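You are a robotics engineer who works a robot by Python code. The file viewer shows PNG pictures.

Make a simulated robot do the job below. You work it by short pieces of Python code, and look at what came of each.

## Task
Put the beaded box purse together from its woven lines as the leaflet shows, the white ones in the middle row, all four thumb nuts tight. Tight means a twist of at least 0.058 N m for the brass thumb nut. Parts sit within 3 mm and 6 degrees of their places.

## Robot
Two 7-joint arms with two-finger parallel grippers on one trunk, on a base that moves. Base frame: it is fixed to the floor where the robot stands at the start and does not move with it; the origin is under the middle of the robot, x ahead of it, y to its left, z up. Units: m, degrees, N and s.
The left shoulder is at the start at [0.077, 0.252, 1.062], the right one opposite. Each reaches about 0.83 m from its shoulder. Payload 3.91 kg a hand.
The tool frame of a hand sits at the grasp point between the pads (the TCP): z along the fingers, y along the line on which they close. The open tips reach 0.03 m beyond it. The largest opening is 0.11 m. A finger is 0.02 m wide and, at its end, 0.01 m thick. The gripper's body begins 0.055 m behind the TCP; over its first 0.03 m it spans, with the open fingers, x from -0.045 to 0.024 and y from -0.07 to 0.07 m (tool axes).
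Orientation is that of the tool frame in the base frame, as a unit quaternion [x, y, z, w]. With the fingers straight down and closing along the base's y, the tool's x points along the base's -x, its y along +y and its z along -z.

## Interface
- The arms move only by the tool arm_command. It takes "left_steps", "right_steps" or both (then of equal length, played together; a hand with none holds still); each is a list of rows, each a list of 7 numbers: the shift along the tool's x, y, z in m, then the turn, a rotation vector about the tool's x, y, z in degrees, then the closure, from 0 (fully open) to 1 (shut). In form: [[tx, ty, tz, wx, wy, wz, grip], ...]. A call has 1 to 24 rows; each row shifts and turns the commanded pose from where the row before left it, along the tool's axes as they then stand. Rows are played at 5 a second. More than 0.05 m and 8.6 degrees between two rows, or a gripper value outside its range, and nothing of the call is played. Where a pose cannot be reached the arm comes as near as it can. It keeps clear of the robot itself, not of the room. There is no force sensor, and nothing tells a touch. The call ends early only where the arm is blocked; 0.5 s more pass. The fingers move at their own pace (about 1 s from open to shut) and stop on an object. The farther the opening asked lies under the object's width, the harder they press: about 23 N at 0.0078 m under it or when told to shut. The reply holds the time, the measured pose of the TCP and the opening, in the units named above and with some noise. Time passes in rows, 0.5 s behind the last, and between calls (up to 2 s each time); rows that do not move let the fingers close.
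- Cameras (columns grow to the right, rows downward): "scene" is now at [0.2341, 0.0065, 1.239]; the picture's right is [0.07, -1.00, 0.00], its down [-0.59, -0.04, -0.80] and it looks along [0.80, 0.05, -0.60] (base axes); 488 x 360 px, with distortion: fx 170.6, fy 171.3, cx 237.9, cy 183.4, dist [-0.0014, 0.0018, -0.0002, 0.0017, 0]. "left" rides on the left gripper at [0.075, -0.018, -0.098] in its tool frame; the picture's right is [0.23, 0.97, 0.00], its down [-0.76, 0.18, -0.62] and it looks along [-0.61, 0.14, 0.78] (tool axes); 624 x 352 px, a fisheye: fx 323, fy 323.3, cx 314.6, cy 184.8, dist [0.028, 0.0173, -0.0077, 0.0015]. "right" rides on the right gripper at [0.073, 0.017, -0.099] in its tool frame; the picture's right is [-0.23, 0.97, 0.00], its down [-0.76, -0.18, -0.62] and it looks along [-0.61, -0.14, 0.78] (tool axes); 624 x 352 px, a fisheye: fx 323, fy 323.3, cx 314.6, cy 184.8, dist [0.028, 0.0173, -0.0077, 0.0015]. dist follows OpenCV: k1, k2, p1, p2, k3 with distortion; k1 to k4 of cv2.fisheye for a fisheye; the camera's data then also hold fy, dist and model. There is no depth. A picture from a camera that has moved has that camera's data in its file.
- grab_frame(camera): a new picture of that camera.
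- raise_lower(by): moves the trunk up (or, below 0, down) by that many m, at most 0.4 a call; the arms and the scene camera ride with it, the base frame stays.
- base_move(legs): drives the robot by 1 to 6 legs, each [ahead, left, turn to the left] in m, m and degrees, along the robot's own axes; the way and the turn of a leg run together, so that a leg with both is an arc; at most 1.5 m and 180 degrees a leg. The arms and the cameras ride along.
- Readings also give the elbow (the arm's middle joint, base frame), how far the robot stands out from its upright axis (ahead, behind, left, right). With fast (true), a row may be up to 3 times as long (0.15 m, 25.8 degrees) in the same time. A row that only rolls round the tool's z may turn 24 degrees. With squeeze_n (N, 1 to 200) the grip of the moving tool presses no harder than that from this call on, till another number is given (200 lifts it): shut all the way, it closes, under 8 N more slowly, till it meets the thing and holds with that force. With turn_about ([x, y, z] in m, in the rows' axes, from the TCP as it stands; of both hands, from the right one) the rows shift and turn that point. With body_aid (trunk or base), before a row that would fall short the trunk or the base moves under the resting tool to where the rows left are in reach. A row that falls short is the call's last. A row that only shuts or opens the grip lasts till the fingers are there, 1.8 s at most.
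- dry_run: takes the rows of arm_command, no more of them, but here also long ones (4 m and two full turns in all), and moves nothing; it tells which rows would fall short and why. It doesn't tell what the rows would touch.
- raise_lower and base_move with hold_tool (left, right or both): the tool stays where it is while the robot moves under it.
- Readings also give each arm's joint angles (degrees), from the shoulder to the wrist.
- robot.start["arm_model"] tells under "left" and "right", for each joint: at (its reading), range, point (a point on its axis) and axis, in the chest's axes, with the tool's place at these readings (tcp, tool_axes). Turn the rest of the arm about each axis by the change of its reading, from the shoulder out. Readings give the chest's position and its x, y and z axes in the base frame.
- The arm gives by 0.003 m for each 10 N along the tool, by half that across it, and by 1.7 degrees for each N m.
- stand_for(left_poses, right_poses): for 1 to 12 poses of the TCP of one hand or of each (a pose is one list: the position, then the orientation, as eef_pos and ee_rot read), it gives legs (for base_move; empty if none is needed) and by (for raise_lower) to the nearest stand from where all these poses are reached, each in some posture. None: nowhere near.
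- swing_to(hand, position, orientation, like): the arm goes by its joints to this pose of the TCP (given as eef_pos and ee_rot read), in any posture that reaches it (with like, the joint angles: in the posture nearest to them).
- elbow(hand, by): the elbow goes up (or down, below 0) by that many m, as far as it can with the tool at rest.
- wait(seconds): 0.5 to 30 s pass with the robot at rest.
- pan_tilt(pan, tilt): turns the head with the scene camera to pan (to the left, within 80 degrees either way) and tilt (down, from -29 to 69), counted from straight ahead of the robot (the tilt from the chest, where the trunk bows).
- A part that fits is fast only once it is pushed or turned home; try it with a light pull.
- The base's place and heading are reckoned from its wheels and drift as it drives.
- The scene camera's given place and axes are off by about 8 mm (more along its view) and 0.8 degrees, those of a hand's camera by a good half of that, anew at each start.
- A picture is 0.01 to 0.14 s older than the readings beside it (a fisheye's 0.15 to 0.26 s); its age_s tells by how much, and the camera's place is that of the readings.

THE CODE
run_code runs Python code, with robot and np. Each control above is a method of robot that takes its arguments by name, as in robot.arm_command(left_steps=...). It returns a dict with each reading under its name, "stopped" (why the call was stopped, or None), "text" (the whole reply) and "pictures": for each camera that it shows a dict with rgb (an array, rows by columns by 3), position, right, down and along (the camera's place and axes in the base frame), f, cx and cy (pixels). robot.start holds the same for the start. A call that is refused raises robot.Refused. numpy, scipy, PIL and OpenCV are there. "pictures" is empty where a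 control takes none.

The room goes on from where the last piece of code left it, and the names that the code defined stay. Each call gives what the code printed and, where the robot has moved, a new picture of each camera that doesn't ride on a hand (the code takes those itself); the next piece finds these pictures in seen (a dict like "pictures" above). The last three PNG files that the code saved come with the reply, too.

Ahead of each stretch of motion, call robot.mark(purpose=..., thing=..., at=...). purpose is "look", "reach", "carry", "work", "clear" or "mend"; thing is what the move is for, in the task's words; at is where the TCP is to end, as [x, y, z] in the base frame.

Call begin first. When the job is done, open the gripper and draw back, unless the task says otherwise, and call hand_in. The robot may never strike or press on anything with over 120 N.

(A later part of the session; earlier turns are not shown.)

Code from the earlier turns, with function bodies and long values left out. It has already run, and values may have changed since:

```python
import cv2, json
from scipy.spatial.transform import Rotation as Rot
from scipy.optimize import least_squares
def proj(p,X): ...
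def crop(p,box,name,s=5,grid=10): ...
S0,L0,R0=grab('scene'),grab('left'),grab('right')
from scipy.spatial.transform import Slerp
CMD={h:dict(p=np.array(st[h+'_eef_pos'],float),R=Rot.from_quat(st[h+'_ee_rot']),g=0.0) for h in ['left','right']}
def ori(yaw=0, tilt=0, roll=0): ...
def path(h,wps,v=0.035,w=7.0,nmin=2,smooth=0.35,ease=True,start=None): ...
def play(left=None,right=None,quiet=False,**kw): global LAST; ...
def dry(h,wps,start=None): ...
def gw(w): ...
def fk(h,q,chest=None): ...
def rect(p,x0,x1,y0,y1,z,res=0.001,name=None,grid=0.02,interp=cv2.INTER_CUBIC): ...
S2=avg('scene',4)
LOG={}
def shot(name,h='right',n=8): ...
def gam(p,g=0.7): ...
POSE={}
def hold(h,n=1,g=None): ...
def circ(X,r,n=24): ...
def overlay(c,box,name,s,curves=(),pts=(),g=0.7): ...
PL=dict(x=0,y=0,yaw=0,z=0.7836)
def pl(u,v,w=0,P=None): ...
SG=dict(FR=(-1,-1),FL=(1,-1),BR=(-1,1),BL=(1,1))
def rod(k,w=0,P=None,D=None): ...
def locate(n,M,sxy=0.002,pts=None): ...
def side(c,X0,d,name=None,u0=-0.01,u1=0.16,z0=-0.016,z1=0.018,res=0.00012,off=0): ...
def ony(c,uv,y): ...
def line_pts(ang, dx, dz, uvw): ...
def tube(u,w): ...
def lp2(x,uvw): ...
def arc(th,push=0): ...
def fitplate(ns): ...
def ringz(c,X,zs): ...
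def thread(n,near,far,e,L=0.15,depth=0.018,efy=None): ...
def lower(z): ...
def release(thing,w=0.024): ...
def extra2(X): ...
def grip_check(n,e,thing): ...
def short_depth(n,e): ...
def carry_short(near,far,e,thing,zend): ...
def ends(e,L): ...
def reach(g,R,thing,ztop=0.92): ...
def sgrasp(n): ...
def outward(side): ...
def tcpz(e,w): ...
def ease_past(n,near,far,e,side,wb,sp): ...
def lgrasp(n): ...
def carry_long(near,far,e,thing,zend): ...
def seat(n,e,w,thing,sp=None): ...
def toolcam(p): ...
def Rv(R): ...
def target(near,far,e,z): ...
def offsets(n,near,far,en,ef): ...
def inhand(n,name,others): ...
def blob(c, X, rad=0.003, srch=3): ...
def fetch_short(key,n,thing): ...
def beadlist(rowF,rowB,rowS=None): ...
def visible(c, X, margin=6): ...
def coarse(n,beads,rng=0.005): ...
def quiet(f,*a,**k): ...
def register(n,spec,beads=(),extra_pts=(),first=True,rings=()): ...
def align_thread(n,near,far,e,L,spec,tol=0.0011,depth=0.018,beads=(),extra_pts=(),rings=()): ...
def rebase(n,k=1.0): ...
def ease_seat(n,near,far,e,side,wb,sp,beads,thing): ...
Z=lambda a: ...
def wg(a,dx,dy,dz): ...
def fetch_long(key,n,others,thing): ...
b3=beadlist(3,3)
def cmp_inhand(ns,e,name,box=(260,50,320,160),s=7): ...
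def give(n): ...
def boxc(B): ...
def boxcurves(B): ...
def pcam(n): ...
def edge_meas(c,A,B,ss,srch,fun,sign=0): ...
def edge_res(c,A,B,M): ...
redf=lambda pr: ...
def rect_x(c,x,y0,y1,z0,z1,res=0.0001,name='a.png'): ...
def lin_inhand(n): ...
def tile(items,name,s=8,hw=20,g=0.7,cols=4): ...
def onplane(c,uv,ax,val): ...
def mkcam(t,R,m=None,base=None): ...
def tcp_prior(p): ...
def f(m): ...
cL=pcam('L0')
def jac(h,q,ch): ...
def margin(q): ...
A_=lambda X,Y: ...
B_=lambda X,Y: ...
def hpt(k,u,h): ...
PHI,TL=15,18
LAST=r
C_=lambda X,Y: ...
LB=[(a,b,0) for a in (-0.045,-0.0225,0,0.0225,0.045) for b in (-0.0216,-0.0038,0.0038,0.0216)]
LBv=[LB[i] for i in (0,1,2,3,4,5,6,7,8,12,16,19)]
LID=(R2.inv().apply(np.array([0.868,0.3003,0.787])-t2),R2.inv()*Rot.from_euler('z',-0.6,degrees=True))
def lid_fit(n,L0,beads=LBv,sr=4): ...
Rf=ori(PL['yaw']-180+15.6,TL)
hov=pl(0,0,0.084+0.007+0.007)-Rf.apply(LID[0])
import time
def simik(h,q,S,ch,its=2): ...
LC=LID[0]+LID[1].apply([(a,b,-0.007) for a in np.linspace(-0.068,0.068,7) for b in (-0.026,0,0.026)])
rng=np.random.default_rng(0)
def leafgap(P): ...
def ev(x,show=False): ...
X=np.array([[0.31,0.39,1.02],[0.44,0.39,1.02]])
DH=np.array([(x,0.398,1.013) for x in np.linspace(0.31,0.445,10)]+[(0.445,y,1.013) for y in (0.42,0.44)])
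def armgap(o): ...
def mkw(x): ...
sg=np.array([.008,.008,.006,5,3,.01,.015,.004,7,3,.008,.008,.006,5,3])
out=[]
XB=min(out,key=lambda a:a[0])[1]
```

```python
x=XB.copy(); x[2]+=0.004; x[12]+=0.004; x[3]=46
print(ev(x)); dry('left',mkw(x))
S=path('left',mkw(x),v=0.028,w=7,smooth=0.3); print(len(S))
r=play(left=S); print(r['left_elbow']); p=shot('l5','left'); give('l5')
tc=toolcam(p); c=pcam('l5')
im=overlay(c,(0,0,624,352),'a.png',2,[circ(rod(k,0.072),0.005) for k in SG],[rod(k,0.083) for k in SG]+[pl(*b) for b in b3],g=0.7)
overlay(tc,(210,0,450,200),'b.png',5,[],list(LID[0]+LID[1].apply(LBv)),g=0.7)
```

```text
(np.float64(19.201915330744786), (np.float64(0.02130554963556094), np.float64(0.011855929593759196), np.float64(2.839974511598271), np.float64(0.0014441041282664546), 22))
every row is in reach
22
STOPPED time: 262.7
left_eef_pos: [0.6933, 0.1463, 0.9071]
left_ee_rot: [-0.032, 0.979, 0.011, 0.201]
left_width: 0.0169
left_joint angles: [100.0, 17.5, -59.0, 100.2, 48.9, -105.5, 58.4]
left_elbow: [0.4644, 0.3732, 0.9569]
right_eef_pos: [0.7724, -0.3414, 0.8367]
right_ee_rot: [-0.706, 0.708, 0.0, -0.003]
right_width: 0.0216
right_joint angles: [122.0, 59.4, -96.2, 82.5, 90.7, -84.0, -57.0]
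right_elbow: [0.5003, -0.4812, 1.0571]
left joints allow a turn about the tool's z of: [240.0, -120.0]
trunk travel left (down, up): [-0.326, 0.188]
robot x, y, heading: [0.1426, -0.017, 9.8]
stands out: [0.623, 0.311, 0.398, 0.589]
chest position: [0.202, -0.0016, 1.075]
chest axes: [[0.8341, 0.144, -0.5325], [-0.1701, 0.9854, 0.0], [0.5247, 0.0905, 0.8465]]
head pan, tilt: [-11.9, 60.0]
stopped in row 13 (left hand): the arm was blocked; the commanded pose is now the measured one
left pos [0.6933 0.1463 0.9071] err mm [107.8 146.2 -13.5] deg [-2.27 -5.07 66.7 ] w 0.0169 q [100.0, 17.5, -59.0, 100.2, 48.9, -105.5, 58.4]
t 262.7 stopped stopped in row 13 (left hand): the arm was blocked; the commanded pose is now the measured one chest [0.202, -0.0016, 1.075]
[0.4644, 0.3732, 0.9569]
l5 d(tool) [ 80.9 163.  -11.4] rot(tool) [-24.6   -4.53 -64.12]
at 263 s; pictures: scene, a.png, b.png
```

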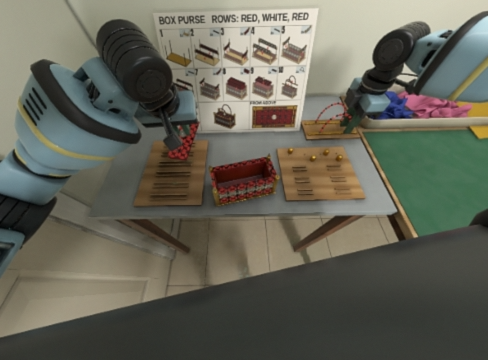

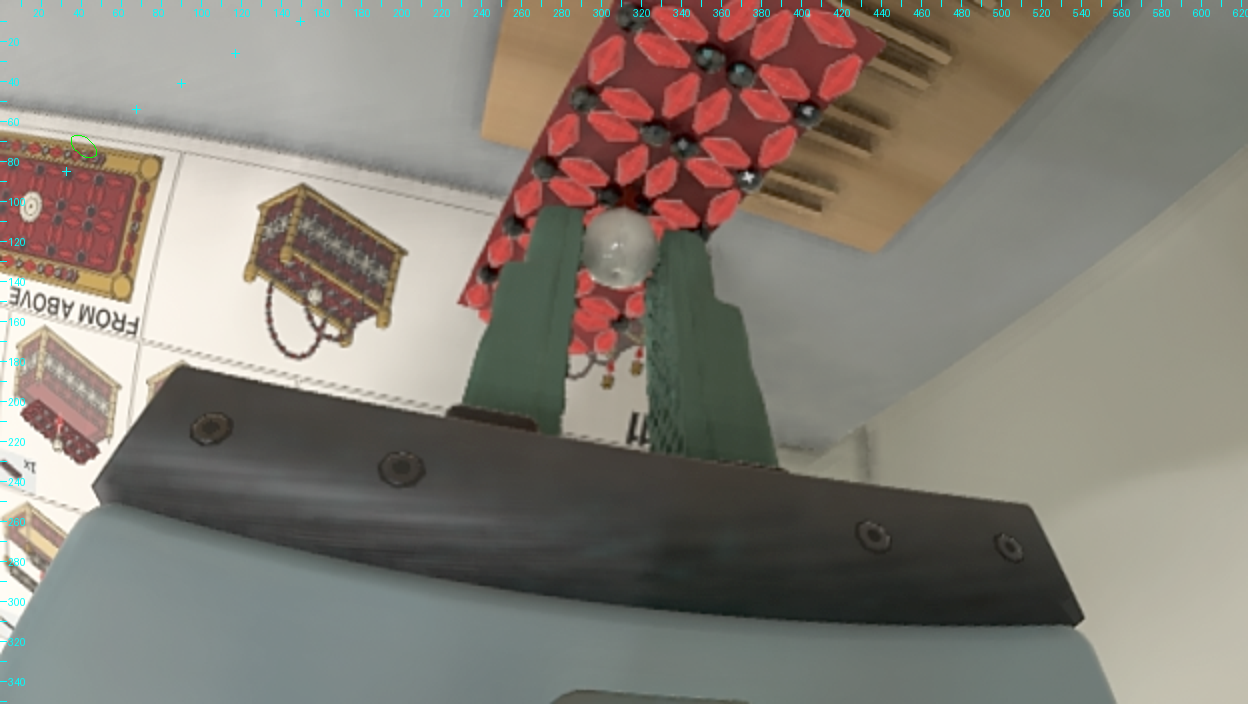

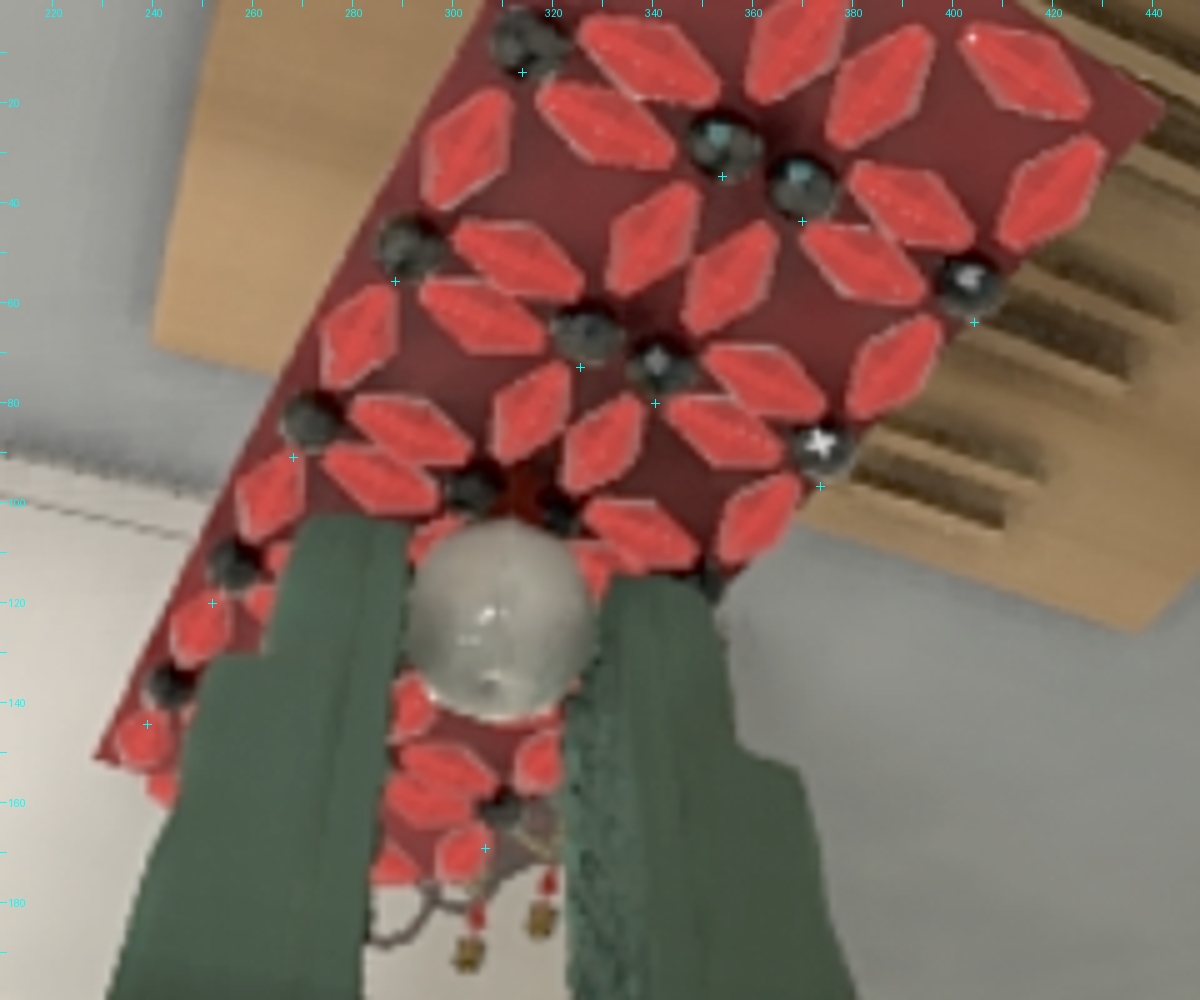

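```python
CMD['left']['p']=np.array(r['left_eef_pos']); CMD['left']['R']=Rot.from_quat(r['left_ee_rot']); LOG['l5']['cmd']=dict(CMD['left'])
def track(n0,n1,pts,hw=7,sr=14):
    a=LOG[n0]['rgb'].astype(np.float32); b=LOG[n1]['rgb'].astype(np.float32)
    fa=(a[...,0]-a[...,1]); fb=(b[...,0]-b[...,1]); out=[]
    for u,v in pts:
        T=cv2.getRectSubPix(fa,(2*hw+1,2*hw+1),(float(u),float(v))); Sx=cv2.getRectSubPix(fb,(2*(hw+sr)+1,2*(hw+sr)+1),(float(u),float(v)))
        M=cv2.matchTemplate(Sx,T,cv2.TM_CCOEFF_NORMED); M2=cv2.resize(M,None,fx=8,fy=8,interpolation=cv2.INTER_CUBIC); i,j=np.unravel_index(M2.argmax(),M2.shape)
        out.append((u+(j+.5)/8-.5-sr,v+(i+.5)/8-.5-sr,M2.max()))
    return np.array(out)
LID4=(LID[0]+[0,0.0004,0],LID[1]); LT=[LB[i] for i in (1,2,3,4,5,6,7,8,12,16,19)]
def lid_pose(n,knob=None,show=True):
    tc=toolcam(LOG['l4']); uv0=proj(tc,LID4[0]+LID4[1].apply(LT)); o=track('l4',n,uv0,hw=9,sr=16); ok=o[:,2]>0.55
    def pose(x): return LID4[0]+x[:3],Rot.from_rotvec(x[3:])*LID4[1]
    k0=proj(tc,LID4[0]+LID4[1].apply([0,0,0.0192]))[0]
    def f(x):
        t,R=pose(x); kn=t+R.apply([0,0,0.0192]); e=np.r_[((proj(tc,t+R.apply(LT))-o[:,:2])[ok]/0.5).ravel(),x[:3]/0.01,x[3:]/0.2,(kn[1]-(LID4[0]+LID4[1].apply([0,0,0.0192]))[1])/0.0003]
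        return e if knob is None else np.r_[e,(proj(tc,kn)[0]-k0-np.array(knob))/0.6]
    s=least_squares(f,np.zeros(6),x_scale=1e-3,loss='soft_l1'); t,R=pose(s.x)
    if show: print(n,'lid shift mm',np.round(s.x[:3]*1e3,2),'rot',np.round(np.degrees(s.x[3:]),2),'knob in tool',np.round((t+R.apply([0,0,0.0192]))*1e3,1),'res',np.round(s.fun[:2*ok.sum()]*.5,1),ok.sum(),'sd',np.round(np.sqrt(np.diag(np.linalg.inv(s.jac.T@s.jac)))*1e3,1))
    return t,R
print('knob before',np.round((LID4[0]+LID4[1].apply([0,0,0.0192]))*1e3,1))
L5=lid_pose('l5',knob=(1.2,-8.8))
Rw=CMD['left']['R']*L5[1]; print('lid in world',CMD['left']['p']+CMD['left']['R'].apply(L5[0]),Rw.as_euler('ZYX',degrees=True))
q=np.array(r['left_joint angles']); t,R,pts=fk('left',q); print('gap',armgap((q,pts[3],0,pts[5],pts[1])))
```

```text
knob before [-0.5 -0.  21. ]
l5 lid shift mm [1.68 0.14 5.61] rot [-0.24 -0.2  -0.43] knob in tool [ 1.3  0.1 26.6] res [-0.2  0.1  0.   0.   0.2  0.1 -0.1  0.2 -0.1 -0.1  0.1 -0.3  0.   0.  -0.1  0.2 -0.   0.  -0.1 -0.3  0.   0.2] 11 sd [0.2 0.1 0.5 6.7 6.4 2.8]
lid in world [0.7043 0.1475 0.863 ] [-11.3071  -4.8897   1.8767]
gap -0.016003000105695123
at 263 s; pictures: none, as the robot has not moved
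```

```python
rect(gam(cL,0.7),0.60,0.80,0.06,0.30,0.789,res=0.0004,name='a.png')
rect(gam(pcam('f9'),0.7),0.53,0.80,0.06,0.30,0.789,res=0.0004,name='b.png')
def simik2(h,q,S,ch,lim=-105.0):
    q=np.array(q,float); out=[]
    for p,R,g in S:
        for it in range(4):
            t,Rc,J=jac(h,q,ch); er=np.r_[p-t,Rot.from_matrix(R.as_matrix()@Rc.T).as_rotvec()]
            q=q+J.T@np.linalg.solve(J@J.T+1e-8*np.eye(6),er)
            if q[5]<lim:
                N=np.linalg.svd(J)[2][-1]; q=q+N*np.clip((lim-q[5])/N[5],-8,8)
        t,Rc,pts=fk(h,q,ch); out.append((q.copy(),pts[3],np.linalg.norm(p-t),pts[5],pts[1]))
    return out
ch=(np.array(LAST['chest position']),np.array(LAST['chest axes']).T)
Rl=Rot.from_euler('z',-11,degrees=True)*L5[1].inv(); tl=np.array([0.712,0.150,0.7895+0.007])-Rl.apply(L5[0]); print(tl)
S=path('left',[(tl+[0,0,0.015],Rl,None),(tl,None,None)],v=0.015,w=3)
for k,(t,R,g) in zip(simik2('left',LAST['left_joint angles'],S,ch),S): print(np.round(t,3),np.round(k[0]).astype(int),np.round(k[1],3),'gap %.3f'%armgap(k),'leaf %.3f'%leafgap(t+R.apply(LC+[0,0,0.005])))
```

```text
[0.705  0.1494 0.8414]
[0.694 0.147 0.902] [ 100   18  -59  100   49 -105   58] [0.465 0.377 0.955] gap -0.016 leaf 0.063
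[0.697 0.147 0.889] [  99   17  -60   98   49 -104   58] [0.463 0.375 0.95 ] gap -0.012 leaf 0.054
[0.701 0.148 0.874] [  98   17  -60   96   50 -103   57] [0.462 0.374 0.945] gap -0.008 leaf 0.044
[0.704 0.149 0.86 ] [  97   17  -61   94   50 -102   56] [0.461 0.372 0.94 ] gap -0.004 leaf 0.035
[0.705 0.149 0.846] [  96   17  -61   93   49 -100   55] [0.458 0.372 0.934] gap -0.000 leaf 0.027
[0.705 0.149 0.841] [  96   17  -62   93   49 -100   55] [0.457 0.372 0.932] gap 0.001 leaf 0.025
at 263 s; pictures: a.png, b.png
```

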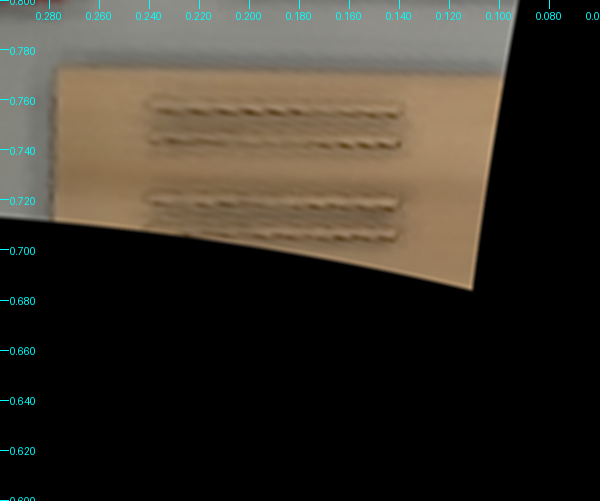

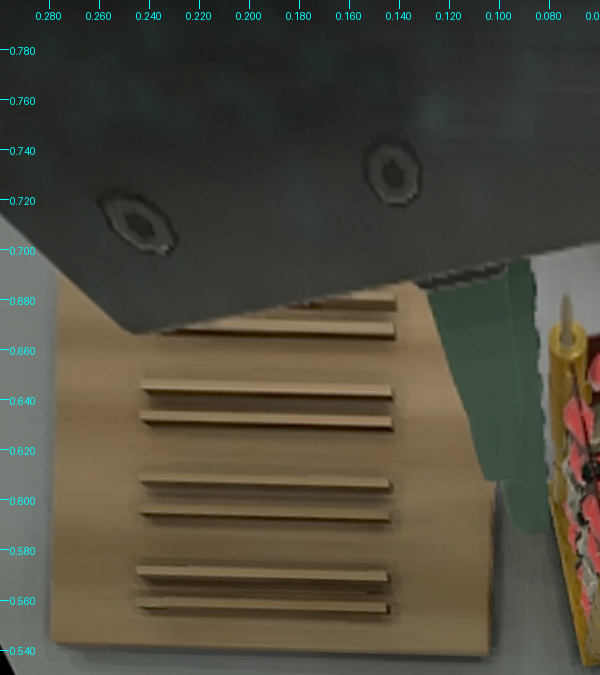

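```python
Rl=Rot.from_euler('z',-5,degrees=True)*L5[1].inv(); tl=np.array([0.711,0.152,0.7890+0.007])-Rl.apply(L5[0])
robot.mark(purpose='mend',thing='lid',at=tl.tolist())
r=play(left=path('left',[(tl+[0,0,0.015],Rl,None),(tl,None,None)],v=0.016,w=3)); print(r['left_elbow'])
if r['stopped']: CMD['left']['p']=np.array(r['left_eef_pos']); CMD['left']['R']=Rot.from_quat(r['left_ee_rot'])
p=shot('l6','left'); give('l6'); L6=lid_pose('l6')
crop(gam(p,0.7),(150,0,510,220),'a.png',3)
```

```text
left pos [0.704  0.1496 0.8435] err mm [-0.1 -1.1  2.6] deg [ 0.16 -0.69 -0.17] w 0.0169 q [97.6, 17.2, -63.9, 93.2, 49.0, -100.1, 62.5]
t 264.2 stopped None chest [0.2009, -0.0029, 1.0752]
[0.462, 0.3721, 0.9413]
l6 d(tool) [-1.5 -1.  -3.2] rot(tool) [ 0.09 -0.77  0.1 ]
l6 lid shift mm [1.8  0.06 5.41] rot [-0.31  0.17 -0.58] knob in tool [ 1.3 -0.  26.4] res [-0.  -0.  -0.1  0.   0.1  0.   0.2  0.2 -0.3 -0.1  0.  -0.2 -0.   0.1  0.2  0.1 -0.1  0.1 -0.3 -0.3  0.2  0.1] 11 sd [0.2 0.1 0.5 7.1 6.2 2.9]
at 264 s; pictures: scene, a.png
```

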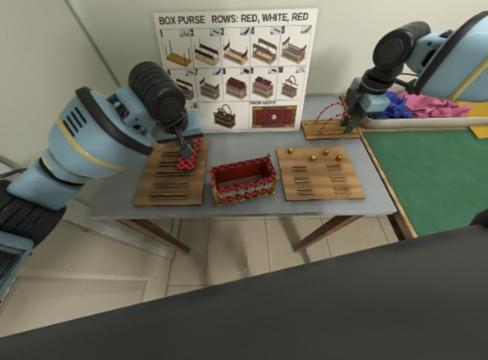

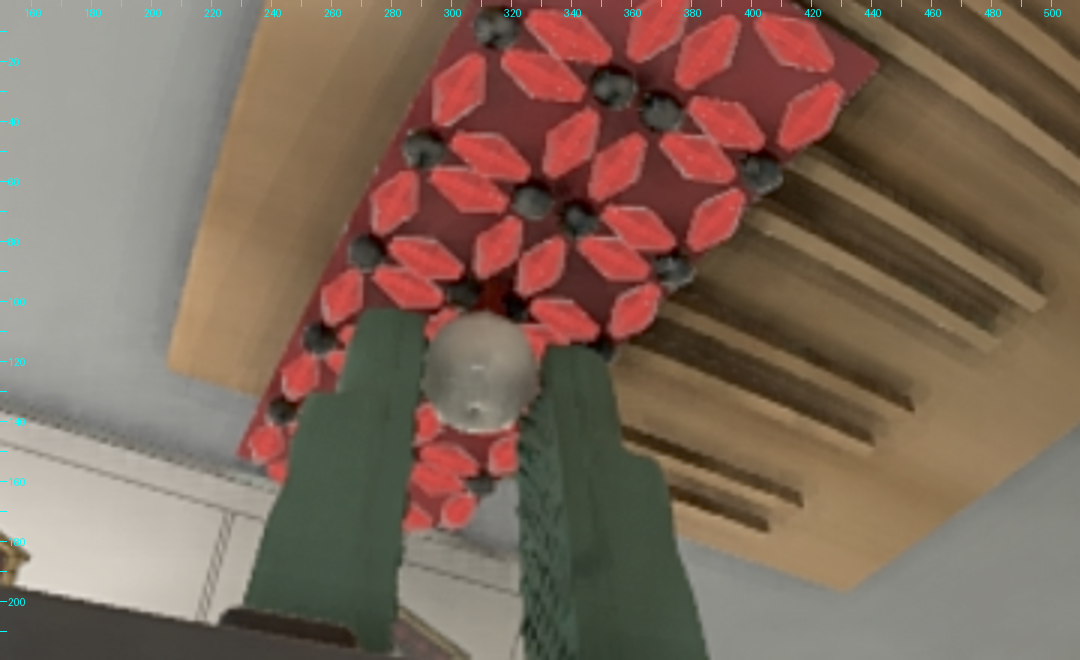

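```python
t6,R6=tcp_prior(LOG['l6']); t6=t6+(t6-LOG['l6']['cmd']['p'])*0.5; kn=t6+R6.apply(L6[0]+L6[1].apply([0,0,0.0192])); print('knob',kn,(R6*L6[1]).as_euler('ZYX',degrees=True))
q=np.array(LAST['left_joint angles']); t,R,pts=fk('left',q); print('gap now',armgap((q,pts[3],0,pts[5],pts[1])))
for yaw0 in (10.6,25,40):
    Rg=ori(yaw0,18); g2=kn-Rg.apply([0,0,0.0185]); phi=yaw0+5.5
    Rf=ori(PL['yaw']-180+phi,18); hov=pl(0,0,0.084+0.007+0.007+0.0192)-Rf.apply([0,0,0.0185]); mid=Slerp([0,1],Rot.concatenate([Rg,Rf]))
    wps=[(g2,Rg,None),(g2+[0.004,-0.012,0.012],None,None),(np.array([0.715,0.075,0.865]),mid(0.15),None),(np.array([0.695,0.02,0.92]),mid(0.5),None),(hov+[0.025,0,0.008],mid(0.95),None),(hov,Rf,None),(hov-[0,0,0.03],None,None)]
    S=path('left',wps,v=0.025,w=7); o=simik2('left',q,S,ch,-101)
    Lq=(Rg.inv().apply(kn-[0,0,0.0192]-g2),Rg.inv()*Rot.from_euler('z',-5.5,degrees=True)); LC=Lq[0]+Lq[1].apply([(a,b,-0.007) for a in np.linspace(-0.068,0.068,7) for b in (-0.026,0,0.026)])
    print('yaw0',yaw0)
    for k,(t,R,g) in zip(o,S):
        P=t+R.apply(LC); d=P-pl(0,0); uu=d@(pl(1,0)-pl(0,0)); vv=d@(pl(0,1)-pl(0,0)); pg=np.sqrt(np.maximum(abs(uu)-0.081,0)**2+np.maximum(abs(vv)-0.038,0)**2+np.maximum(d[:,2]-0.084,0)**2).min()
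        print('  ',np.round(t,3),np.round(k[0]).astype(int),np.round(k[1],3),'gap %.3f leaf %.3f purse %.3f'%(armgap(k),leafgap(P),pg))
```

```text
knob [0.7118 0.1511 0.8189] [-4.9234 -0.1404  0.0238]
gap now -0.004294529964278988
yaw0 10.6
   [0.707 0.147 0.84 ] [  97   16  -64   92   49 -100   63] [0.462 0.368 0.939] gap -0.001 leaf 0.030 purse 0.058
   [0.711 0.13  0.85 ] [  99   14  -64   90   49 -100   62] [0.47  0.354 0.945] gap 0.004 leaf 0.031 purse 0.048
   [0.713 0.107 0.857] [ 100   11  -65   88   50 -100   60] [0.477 0.339 0.951] gap 0.011 leaf 0.031 purse 0.040
   [0.714 0.084 0.863] [101   8 -65  86  51 -99  57] [0.483 0.324 0.957] gap 0.020 leaf 0.033 purse 0.036
   [0.712 0.066 0.875] [102   7 -65  86  52 -99  53] [0.488 0.315 0.964] gap 0.025 leaf 0.040 purse 0.031
   [0.706 0.051 0.889] [104   6 -65  86  55 -99  48] [0.491 0.309 0.972] gap 0.028 leaf 0.052 purse 0.025
   [0.701 0.036 0.904] [105   4 -65  86  57 -99  43] [0.495 0.303 0.98 ] gap 0.031 leaf 0.065 purse 0.020
   [0.694 0.023 0.916] [107   3 -64  86  60 -99  37] [0.497 0.298 0.987] gap 0.034 leaf 0.079 purse 0.015
   [0.679 0.016 0.921] [106   4 -64  89  62 -99  33] [0.497 0.301 0.987] gap 0.032 leaf 0.098 purse 0.010
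   [0.662 0.012 0.923] [106   5 -64  93  64 -99  29] [0.495 0.306 0.984] gap 0.028 leaf 0.118 purse 0.011
   [0.644 0.007 0.924] [106   6 -64  96  66 -99  25] [0.494 0.31  0.981] gap 0.025 leaf 0.139 purse 0.012
   [0.627 0.003 0.925] [105   6 -64  99  68 -99  21] [0.493 0.313 0.979] gap 0.023 leaf 0.161 purse 0.014
   [ 0.608 -0.     0.924] [105   7 -64 102  70 -99  17] [0.491 0.316 0.976] gap 0.021 leaf 0.183 purse 0.013
   [ 0.59  -0.001  0.915] [103   8 -65 105  71 -99  16] [0.488 0.321 0.967] gap 0.019 leaf 0.198 purse 0.004
   [ 0.586 -0.001  0.896] [101   8 -66 107  69 -98  16] [0.483 0.325 0.956] gap 0.020 leaf 0.194 purse 0.000
   [ 0.586 -0.001  0.888] [100   9 -67 107  68 -97  16] [0.481 0.326 0.952] gap 0.021 leaf 0.190 purse 0.000
yaw0 25
   [0.704 0.15  0.84 ] [  97   17  -64   93   49 -101   65] [0.461 0.37  0.938] gap -0.002 leaf 0.030 purse 0.073
   [0.706 0.15  0.838] [  99   16  -66   91   49 -101   72] [0.465 0.367 0.945] gap -0.004 leaf 0.029 purse 0.066
   [0.708 0.145 0.841] [ 102   15  -70   89   51 -101   79] [0.472 0.361 0.959] gap -0.009 leaf 0.030 purse 0.058
   [0.711 0.129 0.85 ] [ 103   13  -70   88   52 -101   79] [0.48  0.349 0.967] gap -0.005 leaf 0.031 purse 0.049
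   [0.713 0.106 0.857] [ 104   10  -71   86   53 -100   76] [0.486 0.334 0.972] gap 0.006 leaf 0.031 purse 0.040
   [0.714 0.083 0.864] [ 105    7  -71   84   53 -100   74] [0.491 0.319 0.978] gap 0.018 leaf 0.033 purse 0.036
   [0.711 0.065 0.875] [107   6 -71  84  55 -99  69] [0.495 0.31  0.985] gap 0.024 leaf 0.040 purse 0.031
   [0.706 0.05  0.89 ] [108   5 -71  85  57 -99  64] [0.497 0.306 0.992] gap 0.027 leaf 0.052 purse 0.025
   [0.701 0.036 0.904] [109   4 -70  85  59 -99  59] [0.5   0.301 1.   ] gap 0.031 leaf 0.065 purse 0.020
   [0.693 0.023 0.917] [110   3 -70  86  61 -98  54] [0.502 0.297 1.007] gap 0.035 leaf 0.080 purse 0.015
   [0.679 0.016 0.921] [110   4 -69  89  63 -98  50] [0.501 0.301 1.007] gap 0.031 leaf 0.098 purse 0.010
   [0.661 0.011 0.923] [110   5 -69  93  64 -98  46] [0.499 0.307 1.004] gap 0.026 leaf 0.118 purse 0.011
   [0.643 0.007 0.924] [110   6 -69  97  66 -98  42] [0.498 0.312 1.002] gap 0.021 leaf 0.139 purse 0.012
   [0.626 0.002 0.925] [109   7 -69 100  68 -97  38] [0.497 0.316 1.   ] gap 0.017 leaf 0.161 purse 0.014
   [ 0.607 -0.001  0.924] [109   7 -69 103  70 -97  35] [0.495 0.32  0.997] gap 0.014 leaf 0.184 purse 0.013
   [ 0.589 -0.002  0.915] [107   8 -70 107  70 -97  34] [0.492 0.325 0.989] gap 0.010 leaf 0.198 purse 0.004
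   [ 0.584 -0.002  0.896] [105   9 -71 108  68 -95  34] [0.489 0.328 0.978] gap 0.009 leaf 0.194 purse 0.000
   [ 0.584 -0.002  0.888] [105   9 -72 108  67 -95  34] [0.487 0.329 0.973] gap 0.010 leaf 0.190 purse 0.000
yaw0 40
   [0.704 0.15  0.841] [  97   17  -64   93   49 -101   65] [0.461 0.37  0.938] gap -0.002 leaf 0.032 purse 0.088
   [0.705 0.15  0.84 ] [  99   16  -66   91   49 -101   72] [0.465 0.368 0.946] gap -0.005 leaf 0.030 purse 0.083
   [0.706 0.149 0.839] [ 101   16  -70   90   51 -101   80] [0.47  0.365 0.957] gap -0.011 leaf 0.028 purse 0.075
   [0.707 0.148 0.838] [ 104   15  -73   88   53 -101   88] [0.476 0.362 0.968] gap -0.015 leaf 0.028 purse 0.068
   [0.708 0.145 0.839] [ 106   14  -76   86   56 -101   95] [0.482 0.355 0.981] gap -0.016 leaf 0.029 purse 0.059
   [0.711 0.131 0.848] [ 108   12  -77   84   57 -101   96] [0.488 0.343 0.991] gap -0.007 leaf 0.031 purse 0.050
   [0.713 0.108 0.856] [ 109    9  -77   83   58 -100   93] [0.493 0.328 0.996] gap 0.007 leaf 0.032 purse 0.041
   [0.714 0.085 0.863] [ 110    6  -77   81   58 -100   90] [0.498 0.312 1.002] gap 0.021 leaf 0.033 purse 0.036
   [0.712 0.066 0.874] [111   5 -77  81  59 -99  86] [0.501 0.303 1.008] gap 0.030 leaf 0.040 purse 0.032
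   [0.706 0.052 0.888] [113   4 -77  82  61 -99  81] [0.503 0.299 1.016] gap 0.033 leaf 0.051 purse 0.026
   [0.701 0.037 0.903] [114   3 -76  83  62 -98  76] [0.504 0.294 1.024] gap 0.038 leaf 0.064 purse 0.021
   [0.694 0.023 0.916] [115   2 -76  84  64 -98  71] [0.506 0.291 1.031] gap 0.042 leaf 0.079 purse 0.016
   [0.68  0.016 0.921] [115   3 -75  88  65 -98  67] [0.505 0.296 1.031] gap 0.038 leaf 0.097 purse 0.011
   [0.662 0.011 0.922] [115   4 -75  92  66 -97  64] [0.504 0.303 1.029] gap 0.032 leaf 0.117 purse 0.011
   [0.644 0.006 0.924] [114   6 -75  96  68 -97  60] [0.503 0.309 1.027] gap 0.026 leaf 0.138 purse 0.012
   [0.626 0.001 0.925] [114   6 -75 100  69 -96  56] [0.501 0.314 1.026] gap 0.022 leaf 0.161 purse 0.014
   [ 0.606 -0.002  0.924] [114   7 -74 104  70 -95  53] [0.5   0.319 1.023] gap 0.016 leaf 0.183 purse 0.013
   [ 0.588 -0.003  0.915] [113   8 -75 108  70 -95  52] [0.498 0.324 1.016] gap 0.011 leaf 0.198 purse 0.004
   [ 0.583 -0.003  0.897] [111   9 -77 109  68 -94  53] [0.496 0.327 1.005] gap 0.008 leaf 0.194 purse 0.000
   [ 0.583 -0.003  0.888] [110   9 -78 109  67 -93  53] [0.495 0.327 1.001] gap 0.007 leaf 0.190 purse 0.000
at 264 s; pictures: none, as the robot has not moved
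```

```python
Rg=CMD['left']['R']
r=play(left=hold('left',1,gw(0.027))); p=shot('l7','left'); L7=lid_pose('l7')
t7,R7=tcp_prior(p); kn=t7+R7.apply(L7[0]+L7[1].apply([0,0,0.0192])); print('knob',kn,(R7*L7[1]).as_euler('ZYX',degrees=True))
assert abs((R7*L7[1]).as_euler('ZYX',degrees=True)[1:]).max()<3
g2=kn-Rg.apply([0,0,0.0185])
r=play(left=path('left',[(g2,None,None)],v=0.006)+[(g2,Rg,1.0)]); print(r['left_elbow'])
p=shot('l8','left'); give('l8'); L8=lid_pose('l8')
crop(gam(p,0.7),(150,0,510,220),'a.png',3)
```

```text
left pos [0.7052 0.1505 0.8376] err mm [ 1.1 -0.2 -3.3] deg [ 0.26 -0.32 -0.27] w 0.0269 q [97.2, 17.2, -64.1, 92.8, 48.9, -99.7, 62.3]
t 264.8 stopped None chest [0.2014, -0.001, 1.0737]
l7 lid shift mm [-0.42 -0.38 -0.05] rot [-0.16 -0.15 -0.49] knob in tool [-0.8 -0.4 20.9] res [ 0.2 -0.1 -0.2 -0.1 -0.   0.1 -0.   0.   0.  -0.  -0.1 -0.   0.2 -0.1  0.3  0.5 -0.1 -0.1] 9 sd [0.2 0.1 0.5 9.9 6.2 3.4]
knob [0.712  0.1515 0.8196] [-5.1244 -0.1763  0.0202]
left pos [0.7062 0.1504 0.8387] err mm [-0.2 -0.2  1.5] deg [ 0.27 -0.45 -0.26] w 0.017 q [97.2, 17.1, -64.1, 92.3, 48.7, -99.5, 62.1]
t 266.1 stopped None chest [0.201, -0.001, 1.0738]
[0.4617, 0.3704, 0.9364]
l8 d(tool) [-0.9  0.3 -1.4] rot(tool) [-0.02 -0.53  0.21]
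l8 lid shift mm [-0.07  0.12 -0.39] rot [-0.32 -0.05 -0.62] knob in tool [-0.5  0.1 20.6] res [-0.1  0.1 -0.1 -0.   0.1 -0.  -0.1  0.   0.1 -0.1 -0.  -0.1 -0.   0.1  0.1  0.1 -0.1  0.1  0.1 -0.3 -0.2  0.1] 11 sd [0.2 0.1 0.5 6.7 5.8 2.8]
at 266 s; pictures: scene, a.png
```

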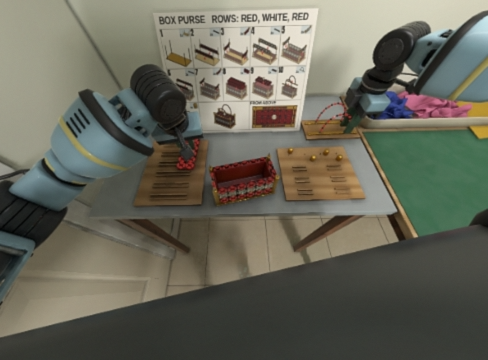

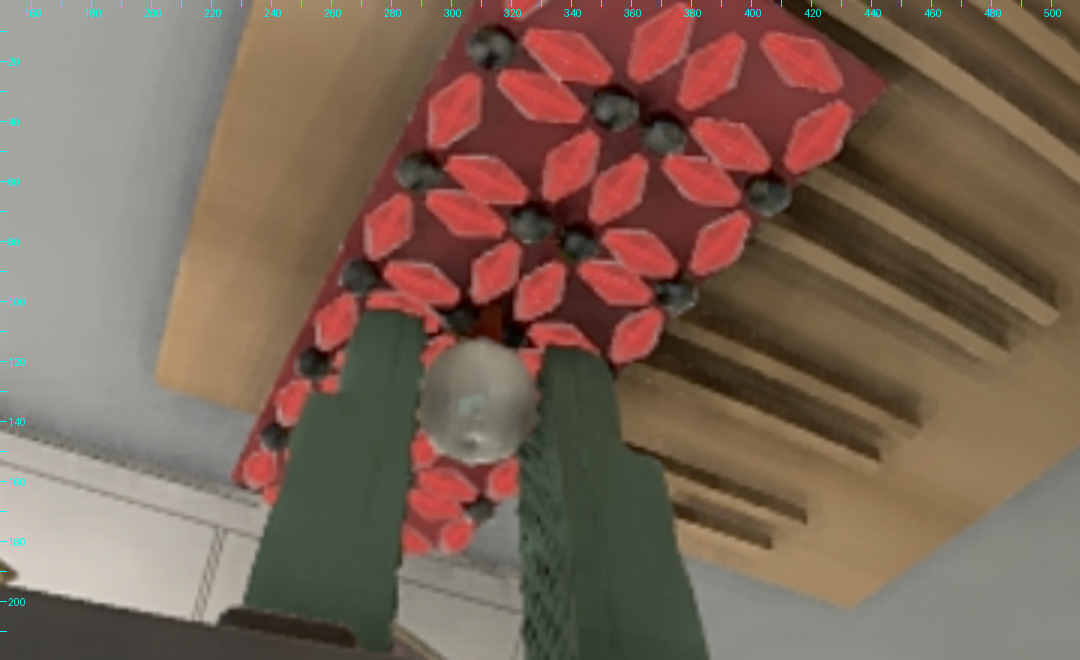

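```python
Rf=Rot.from_euler('z',PL['yaw']-180,degrees=True)*L8[1].inv(); hov=pl(0,0,0.084+0.007+0.007)-Rf.apply(L8[0]); mid=Slerp([0,1],Rot.concatenate([Rg,Rf])); g2=CMD['left']['p']
wps=[(g2+[0.003,-0.008,0.013],None,None),(np.array([0.715,0.075,0.867]),mid(0.15),None),(np.array([0.695,0.02,0.924]),mid(0.5),None),(hov+[0.025,0,0.009],mid(0.95),None),(hov,Rf,None)]
dry('left',wps); print(hov)
robot.mark(purpose='carry',thing='lid',at=(hov-[0,0,0.03]).tolist())
r=play(left=path('left',wps,v=0.021,w=6)); print(r['left_elbow'])
if r['stopped']: CMD['left']['p']=np.array(r['left_eef_pos']); CMD['left']['R']=Rot.from_quat(r['left_ee_rot'])
p=shot('l9','left'); give('l9'); L9=lid_pose('l9')
overlay(pcam('l9'),(0,0,624,352),'a.png',2,[circ(rod(k,0.072),0.005) for k in SG],[rod(k,0.083) for k in SG]+[pl(*b) for b in b3],g=0.7)
```

```text
every row is in reach
[ 0.5852 -0.      0.9202]
left pos [0.5864 0.0002 0.9197] err mm [ 1.2  0.2 -0.5] deg [ 0.04  0.07 -0.28] w 0.017 q [103.5, 8.0, -64.2, 105.9, 71.7, -99.0, 15.4]
t 270.0 stopped None chest [0.2005, -0.0023, 1.0747]
[0.4867, 0.3238, 0.9699]
l9 d(tool) [-0.9  1.8  0.5] rot(tool) [0.1  0.02 0.22]
l9 lid shift mm [-0.2   0.03 -0.16] rot [-0.06 -0.13 -0.66] knob in tool [-0.6  0.1 20.8] res [ 0.3  0.1 -0.2  0.1 -0.2 -0.  -0.   0.1  0.1 -0.1 -0.2 -0.3  0.3  0.1  0.   0.1 -0.2 -0.1 -0.2 -0.2  0.3  0.2] 11 sd [0.2 0.1 0.5 7.1 6.  2.9]
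at 270 s; pictures: scene, a.png
```

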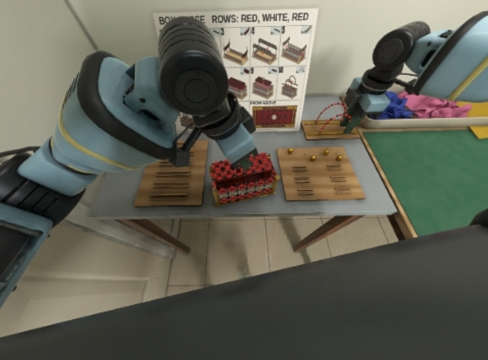

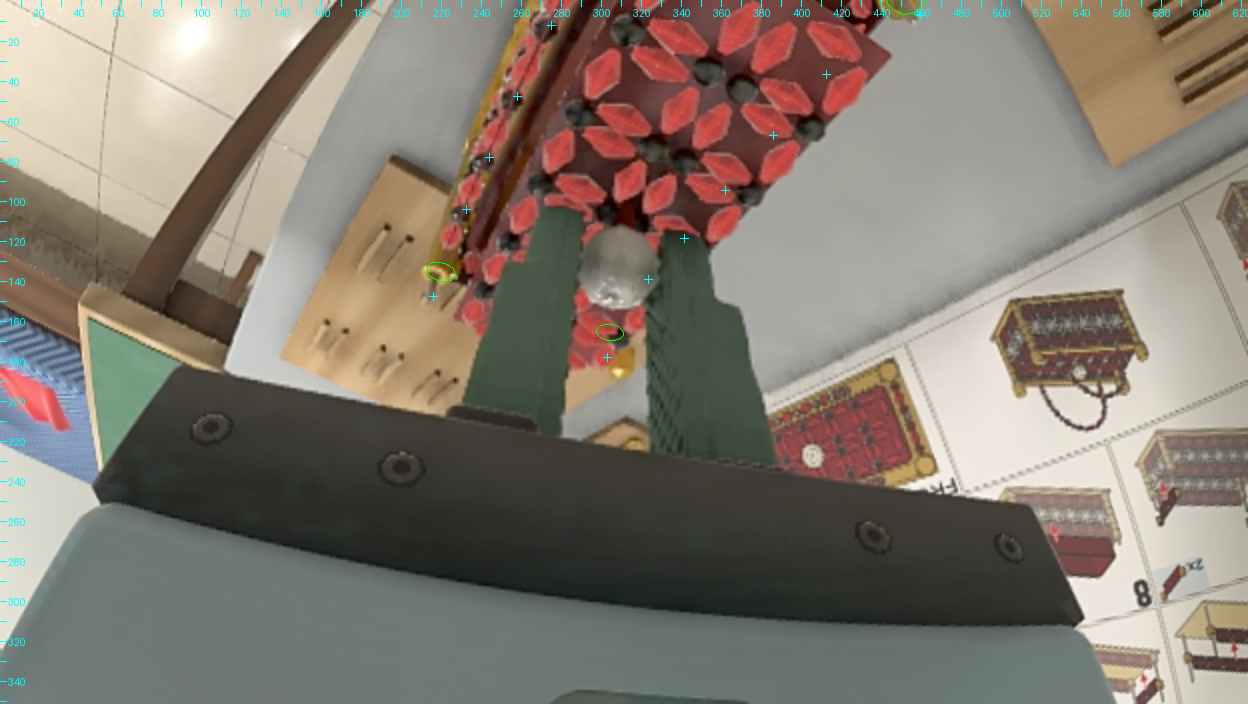

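```python
overlay(pcam('l9'),(200,0,320,165),'a.png',7,[circ(rod(k,0.072),0.005) for k in SG],[rod(k,0.083) for k in SG]+[pl(*b) for b in b3],g=0.6)
overlay(pcam('l9'),(410,0,490,50),'b.png',10,[circ(rod(k,0.072),0.005) for k in SG],[rod(k,0.083) for k in SG]+[pl(*b) for b in b3],g=0.6)
```

```text
at 270 s; pictures: a.png, b.png
```

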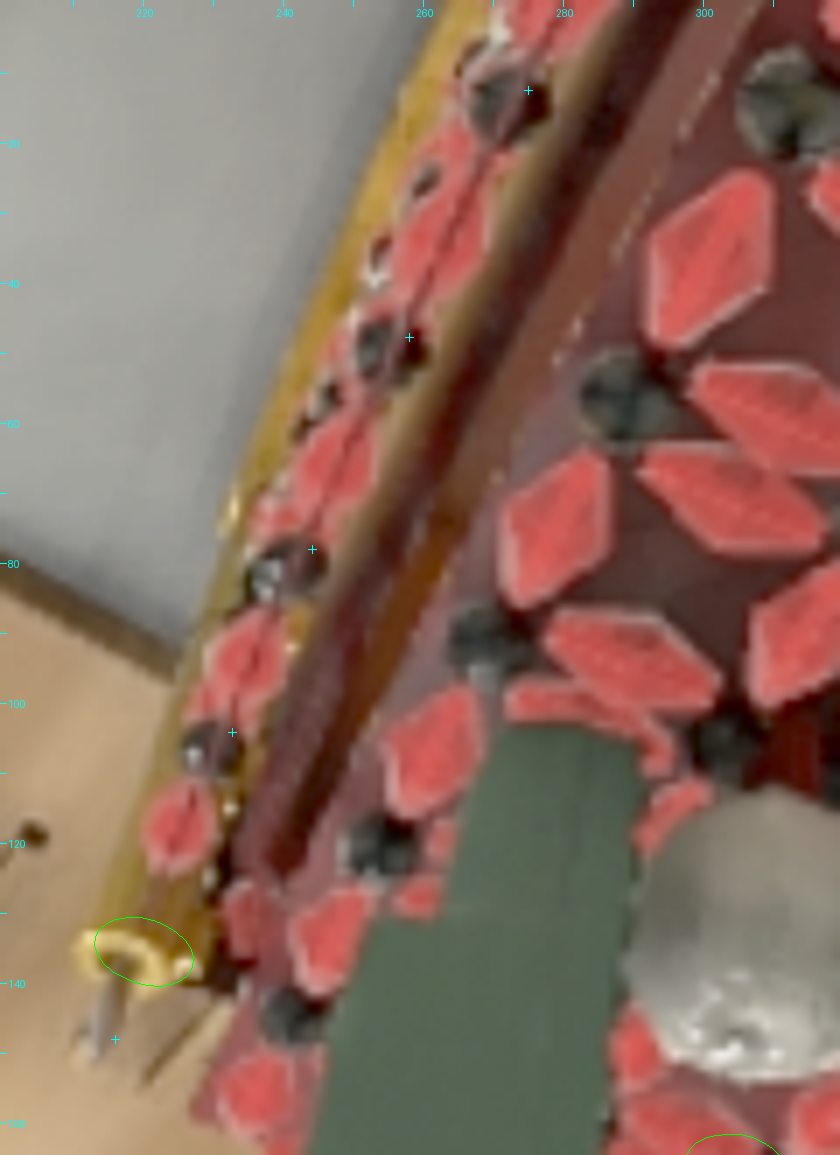

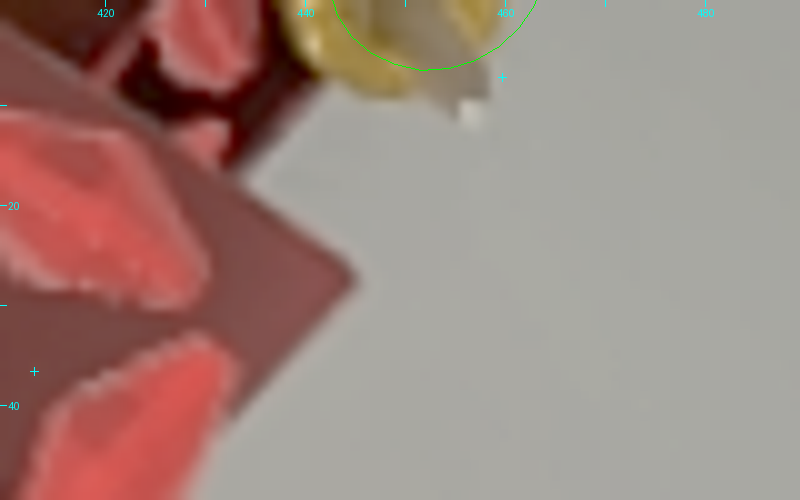

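```python
pts=[(pl(-0.046,-0.032,0.0685),np.array([229.5,106.2]),1),(pl(-0.023,-0.032,0.0685),np.array([240.4,80.9]),1),(pl(0,-0.032,0.0685),np.array([255.2,49.5]),1),(pl(0.023,-0.032,0.0685),np.array([271.9,14.2]),1),(rod('FR',0.072),np.array([218.5,136.8]),1),(rod('BL',0.0835),np.array([456.7,10.8]),1)]
locate('l9',[],pts=pts,sxy=0.004)
def lid_off(n,L):
    t,R=POSE[n]; cen=t+R.apply(L[0]); e=(R*L[1]).as_euler('ZYX',degrees=True); d=cen-pl(0,0); dy=(e[0]-(PL['yaw']-180)+180)%360-180
    print('lid u,v,w mm',np.round(np.array([d@(pl(1,0)-pl(0,0)),d@(pl(0,1)-pl(0,0)),d[2]])*1e3,2),'yaw',round(dy,2),'pitch/roll',np.round(e[1:],2)); return d,dy
d,dy=lid_off('l9',L9)
c0=CMD['left']['p']-d*[1,1,0]; Rn=Rot.from_euler('z',-dy,degrees=True)*CMD['left']['R']
c0[2]=CMD['left']['p'][2]-(d[2]-0.007-0.0765)
r=play(left=path('left',[(c0+[0,0,0.006],Rn,None),(c0,None,None)],v=0.006,smooth=0.1)); p=shot('l10','left'); give('l10'); L10=lid_pose('l10')
overlay(pcam('l10'),(190,0,310,175),'a.png',6,[circ(rod(k,0.072),0.005) for k in SG],[rod(k,0.083) for k in SG]+[pl(*b) for b in b3],g=0.6)
overlay(pcam('l10'),(380,0,500,90),'b.png',8,[circ(rod(k,0.072),0.005) for k in SG],[rod(k,0.083) for k in SG]+[pl(*b) for b in b3],g=0.6)
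```

```text
l9 pose-cmd mm [ 1.9   1.89 -0.6 ] deg [0.01 0.01 0.05] yaw sd 0.23 res {}
  pts [[0.7, -0.4], [1.0, -0.9], [-0.1, 0.3], [-0.0, 0.7], [-0.8, 0.1], [-0.4, -0.3]]
lid u,v,w mm [ 1.28  2.2  97.21] yaw 0.02 pitch/roll [-0.13 -0.23]
left pos [ 0.5821 -0.0028  0.9043] err mm [-1.2 -1.1 -2.2] deg [ 0.04  0.07 -0.27] w 0.017 q [102.0, 8.3, -65.5, 106.7, 70.1, -98.0, 15.7]
t 271.2 stopped None chest [0.2004, -0.0023, 1.0747]
l10 d(tool) [-0.4 -0.5  1.8] rot(tool) [0.1  0.01 0.18]
l10 lid shift mm [-0.53  0.04  0.84] rot [ 0.43 -0.55 -0.73] knob in tool [-0.8  0.2 21.8] res [-0.1 -0.1 -0.4 -0.1  0.   0.6  0.3  0.1 -0.1 -0.4 -0.4 -0.7  0.7  0.5  0.2  0.2 -0.1 -0.  -0.5  0.   0.2 -0.1] 11 sd [0.2 0.1 0.5 8.2 6.1 3.2]
at 271 s; pictures: scene, a.png, b.png
```

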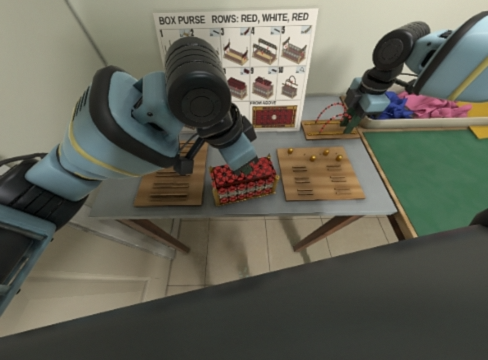

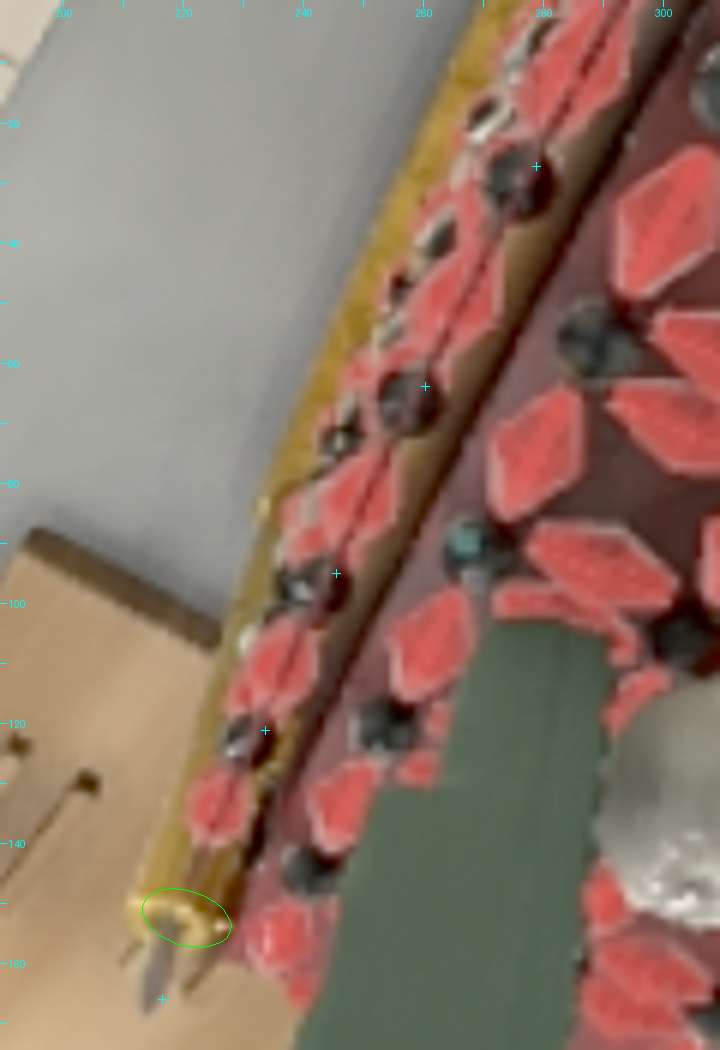

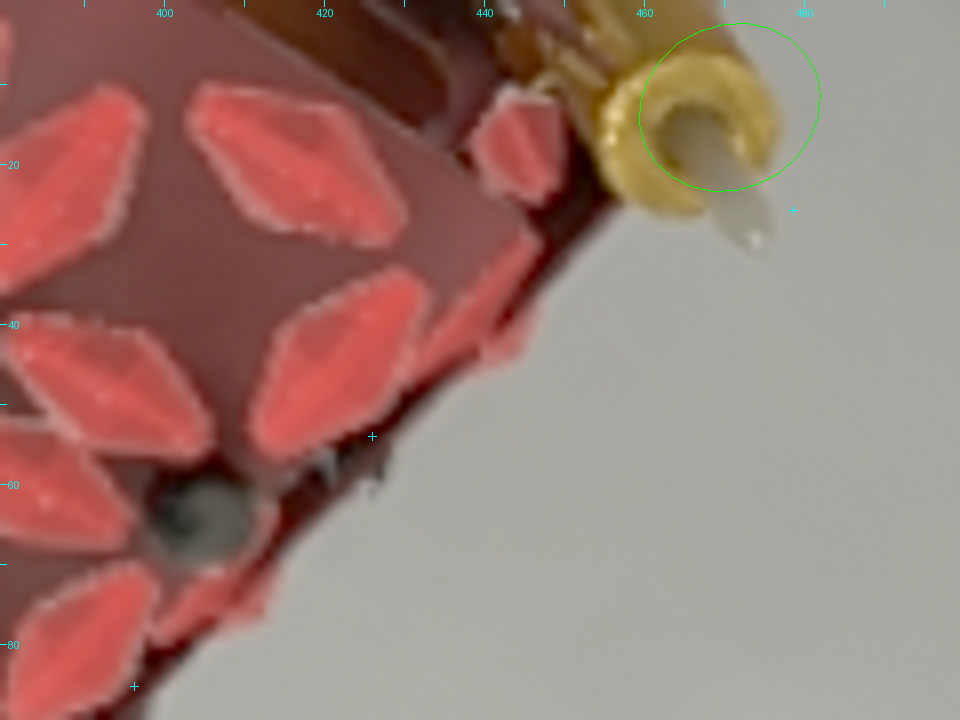

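```python
pts=[(pl(-0.046,-0.032,0.0685),np.array([231,123.]),1),(pl(-0.023,-0.032,0.0685),np.array([241.5,97.8]),1),(pl(0,-0.032,0.0685),np.array([257.8,66.5]),1),(pl(0.023,-0.032,0.0685),np.array([276.2,29.7]),1),(rod('FR',0.072),np.array([219.2,153.2]),1),(rod('BL',0.072),np.array([465.5,16.3]),1),(rod('BL',0.0835),np.array([474.5,29.9]),1)]
locate('l10',[],pts=pts,sxy=0.004); d,dy=lid_off('l10',L9)
assert np.hypot(d[0],d[1])<0.003
c0=CMD['left']['p']-d*[0.8,0.8,0]; Rn=Rot.from_euler('z',-dy,degrees=True)*CMD['left']['R']
c0[2]=CMD['left']['p'][2]-(d[2]-0.007-0.0625)
c1=c0.copy(); c1[2]=CMD['left']['p'][2]-0.002
r=play(left=path('left',[(c1,Rn,None),(c0,None,None)],v=0.004,smooth=0.1)); p=shot('l11','left'); give('l11'); L11=lid_pose('l11')
overlay(pcam('l11'),(190,0,320,195),'a.png',6,[circ(rod(k,0.072),0.005) for k in SG],[rod(k,0.083) for k in SG]+[pl(*b) for b in b3],g=0.6)
overlay(pcam('l11'),(350,0,510,130),'b.png',7,[circ(rod(k,0.072),0.005) for k in SG],[rod(k,0.083) for k in SG]+[pl(*b) for b in b3],g=0.6)
```

```text
l10 pose-cmd mm [ 0.27  1.63 -0.98] deg [-0.01  0.02  0.08] yaw sd 0.2 res {}
  pts [[0.2, -0.2], [1.4, -0.7], [-0.4, -0.0], [-0.6, 0.6], [-0.8, 0.6], [0.7, -0.0], [-0.4, -0.2]]
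lid u,v,w mm [ 0.06 -1.66 83.12] yaw 0.03 pitch/roll [-0.15 -0.25]
left pos [ 0.5851 -0.0033  0.8958] err mm [ 0.5 -1.8  2.9] deg [-0.24  0.11 -0.07] w 0.017 q [101.0, 8.6, -66.1, 106.2, 69.3, -97.0, 14.8]
t 272.6 stopped None chest [0.2009, -0.0012, 1.075]
l11 d(tool) [-2.3  0.4 -2. ] rot(tool) [ 0.3  -0.17 -0.02]
l11 lid shift mm [-0.39  0.03  0.46] rot [ 0.36 -0.12 -0.76] knob in tool [-0.8  0.2 21.5] res [ 0.   0.2 -0.2  0.1  0.3  0.1 -0.   0.2 -0.  -0.2 -0.4 -0.5  0.  -0.2  0.2  0.2 -0.2 -0.2 -0.4 -0.2  0.4  0.5] 11 sd [0.2 0.1 0.5 8.  7.  3.1]
at 273 s; pictures: scene, a.png, b.png
```

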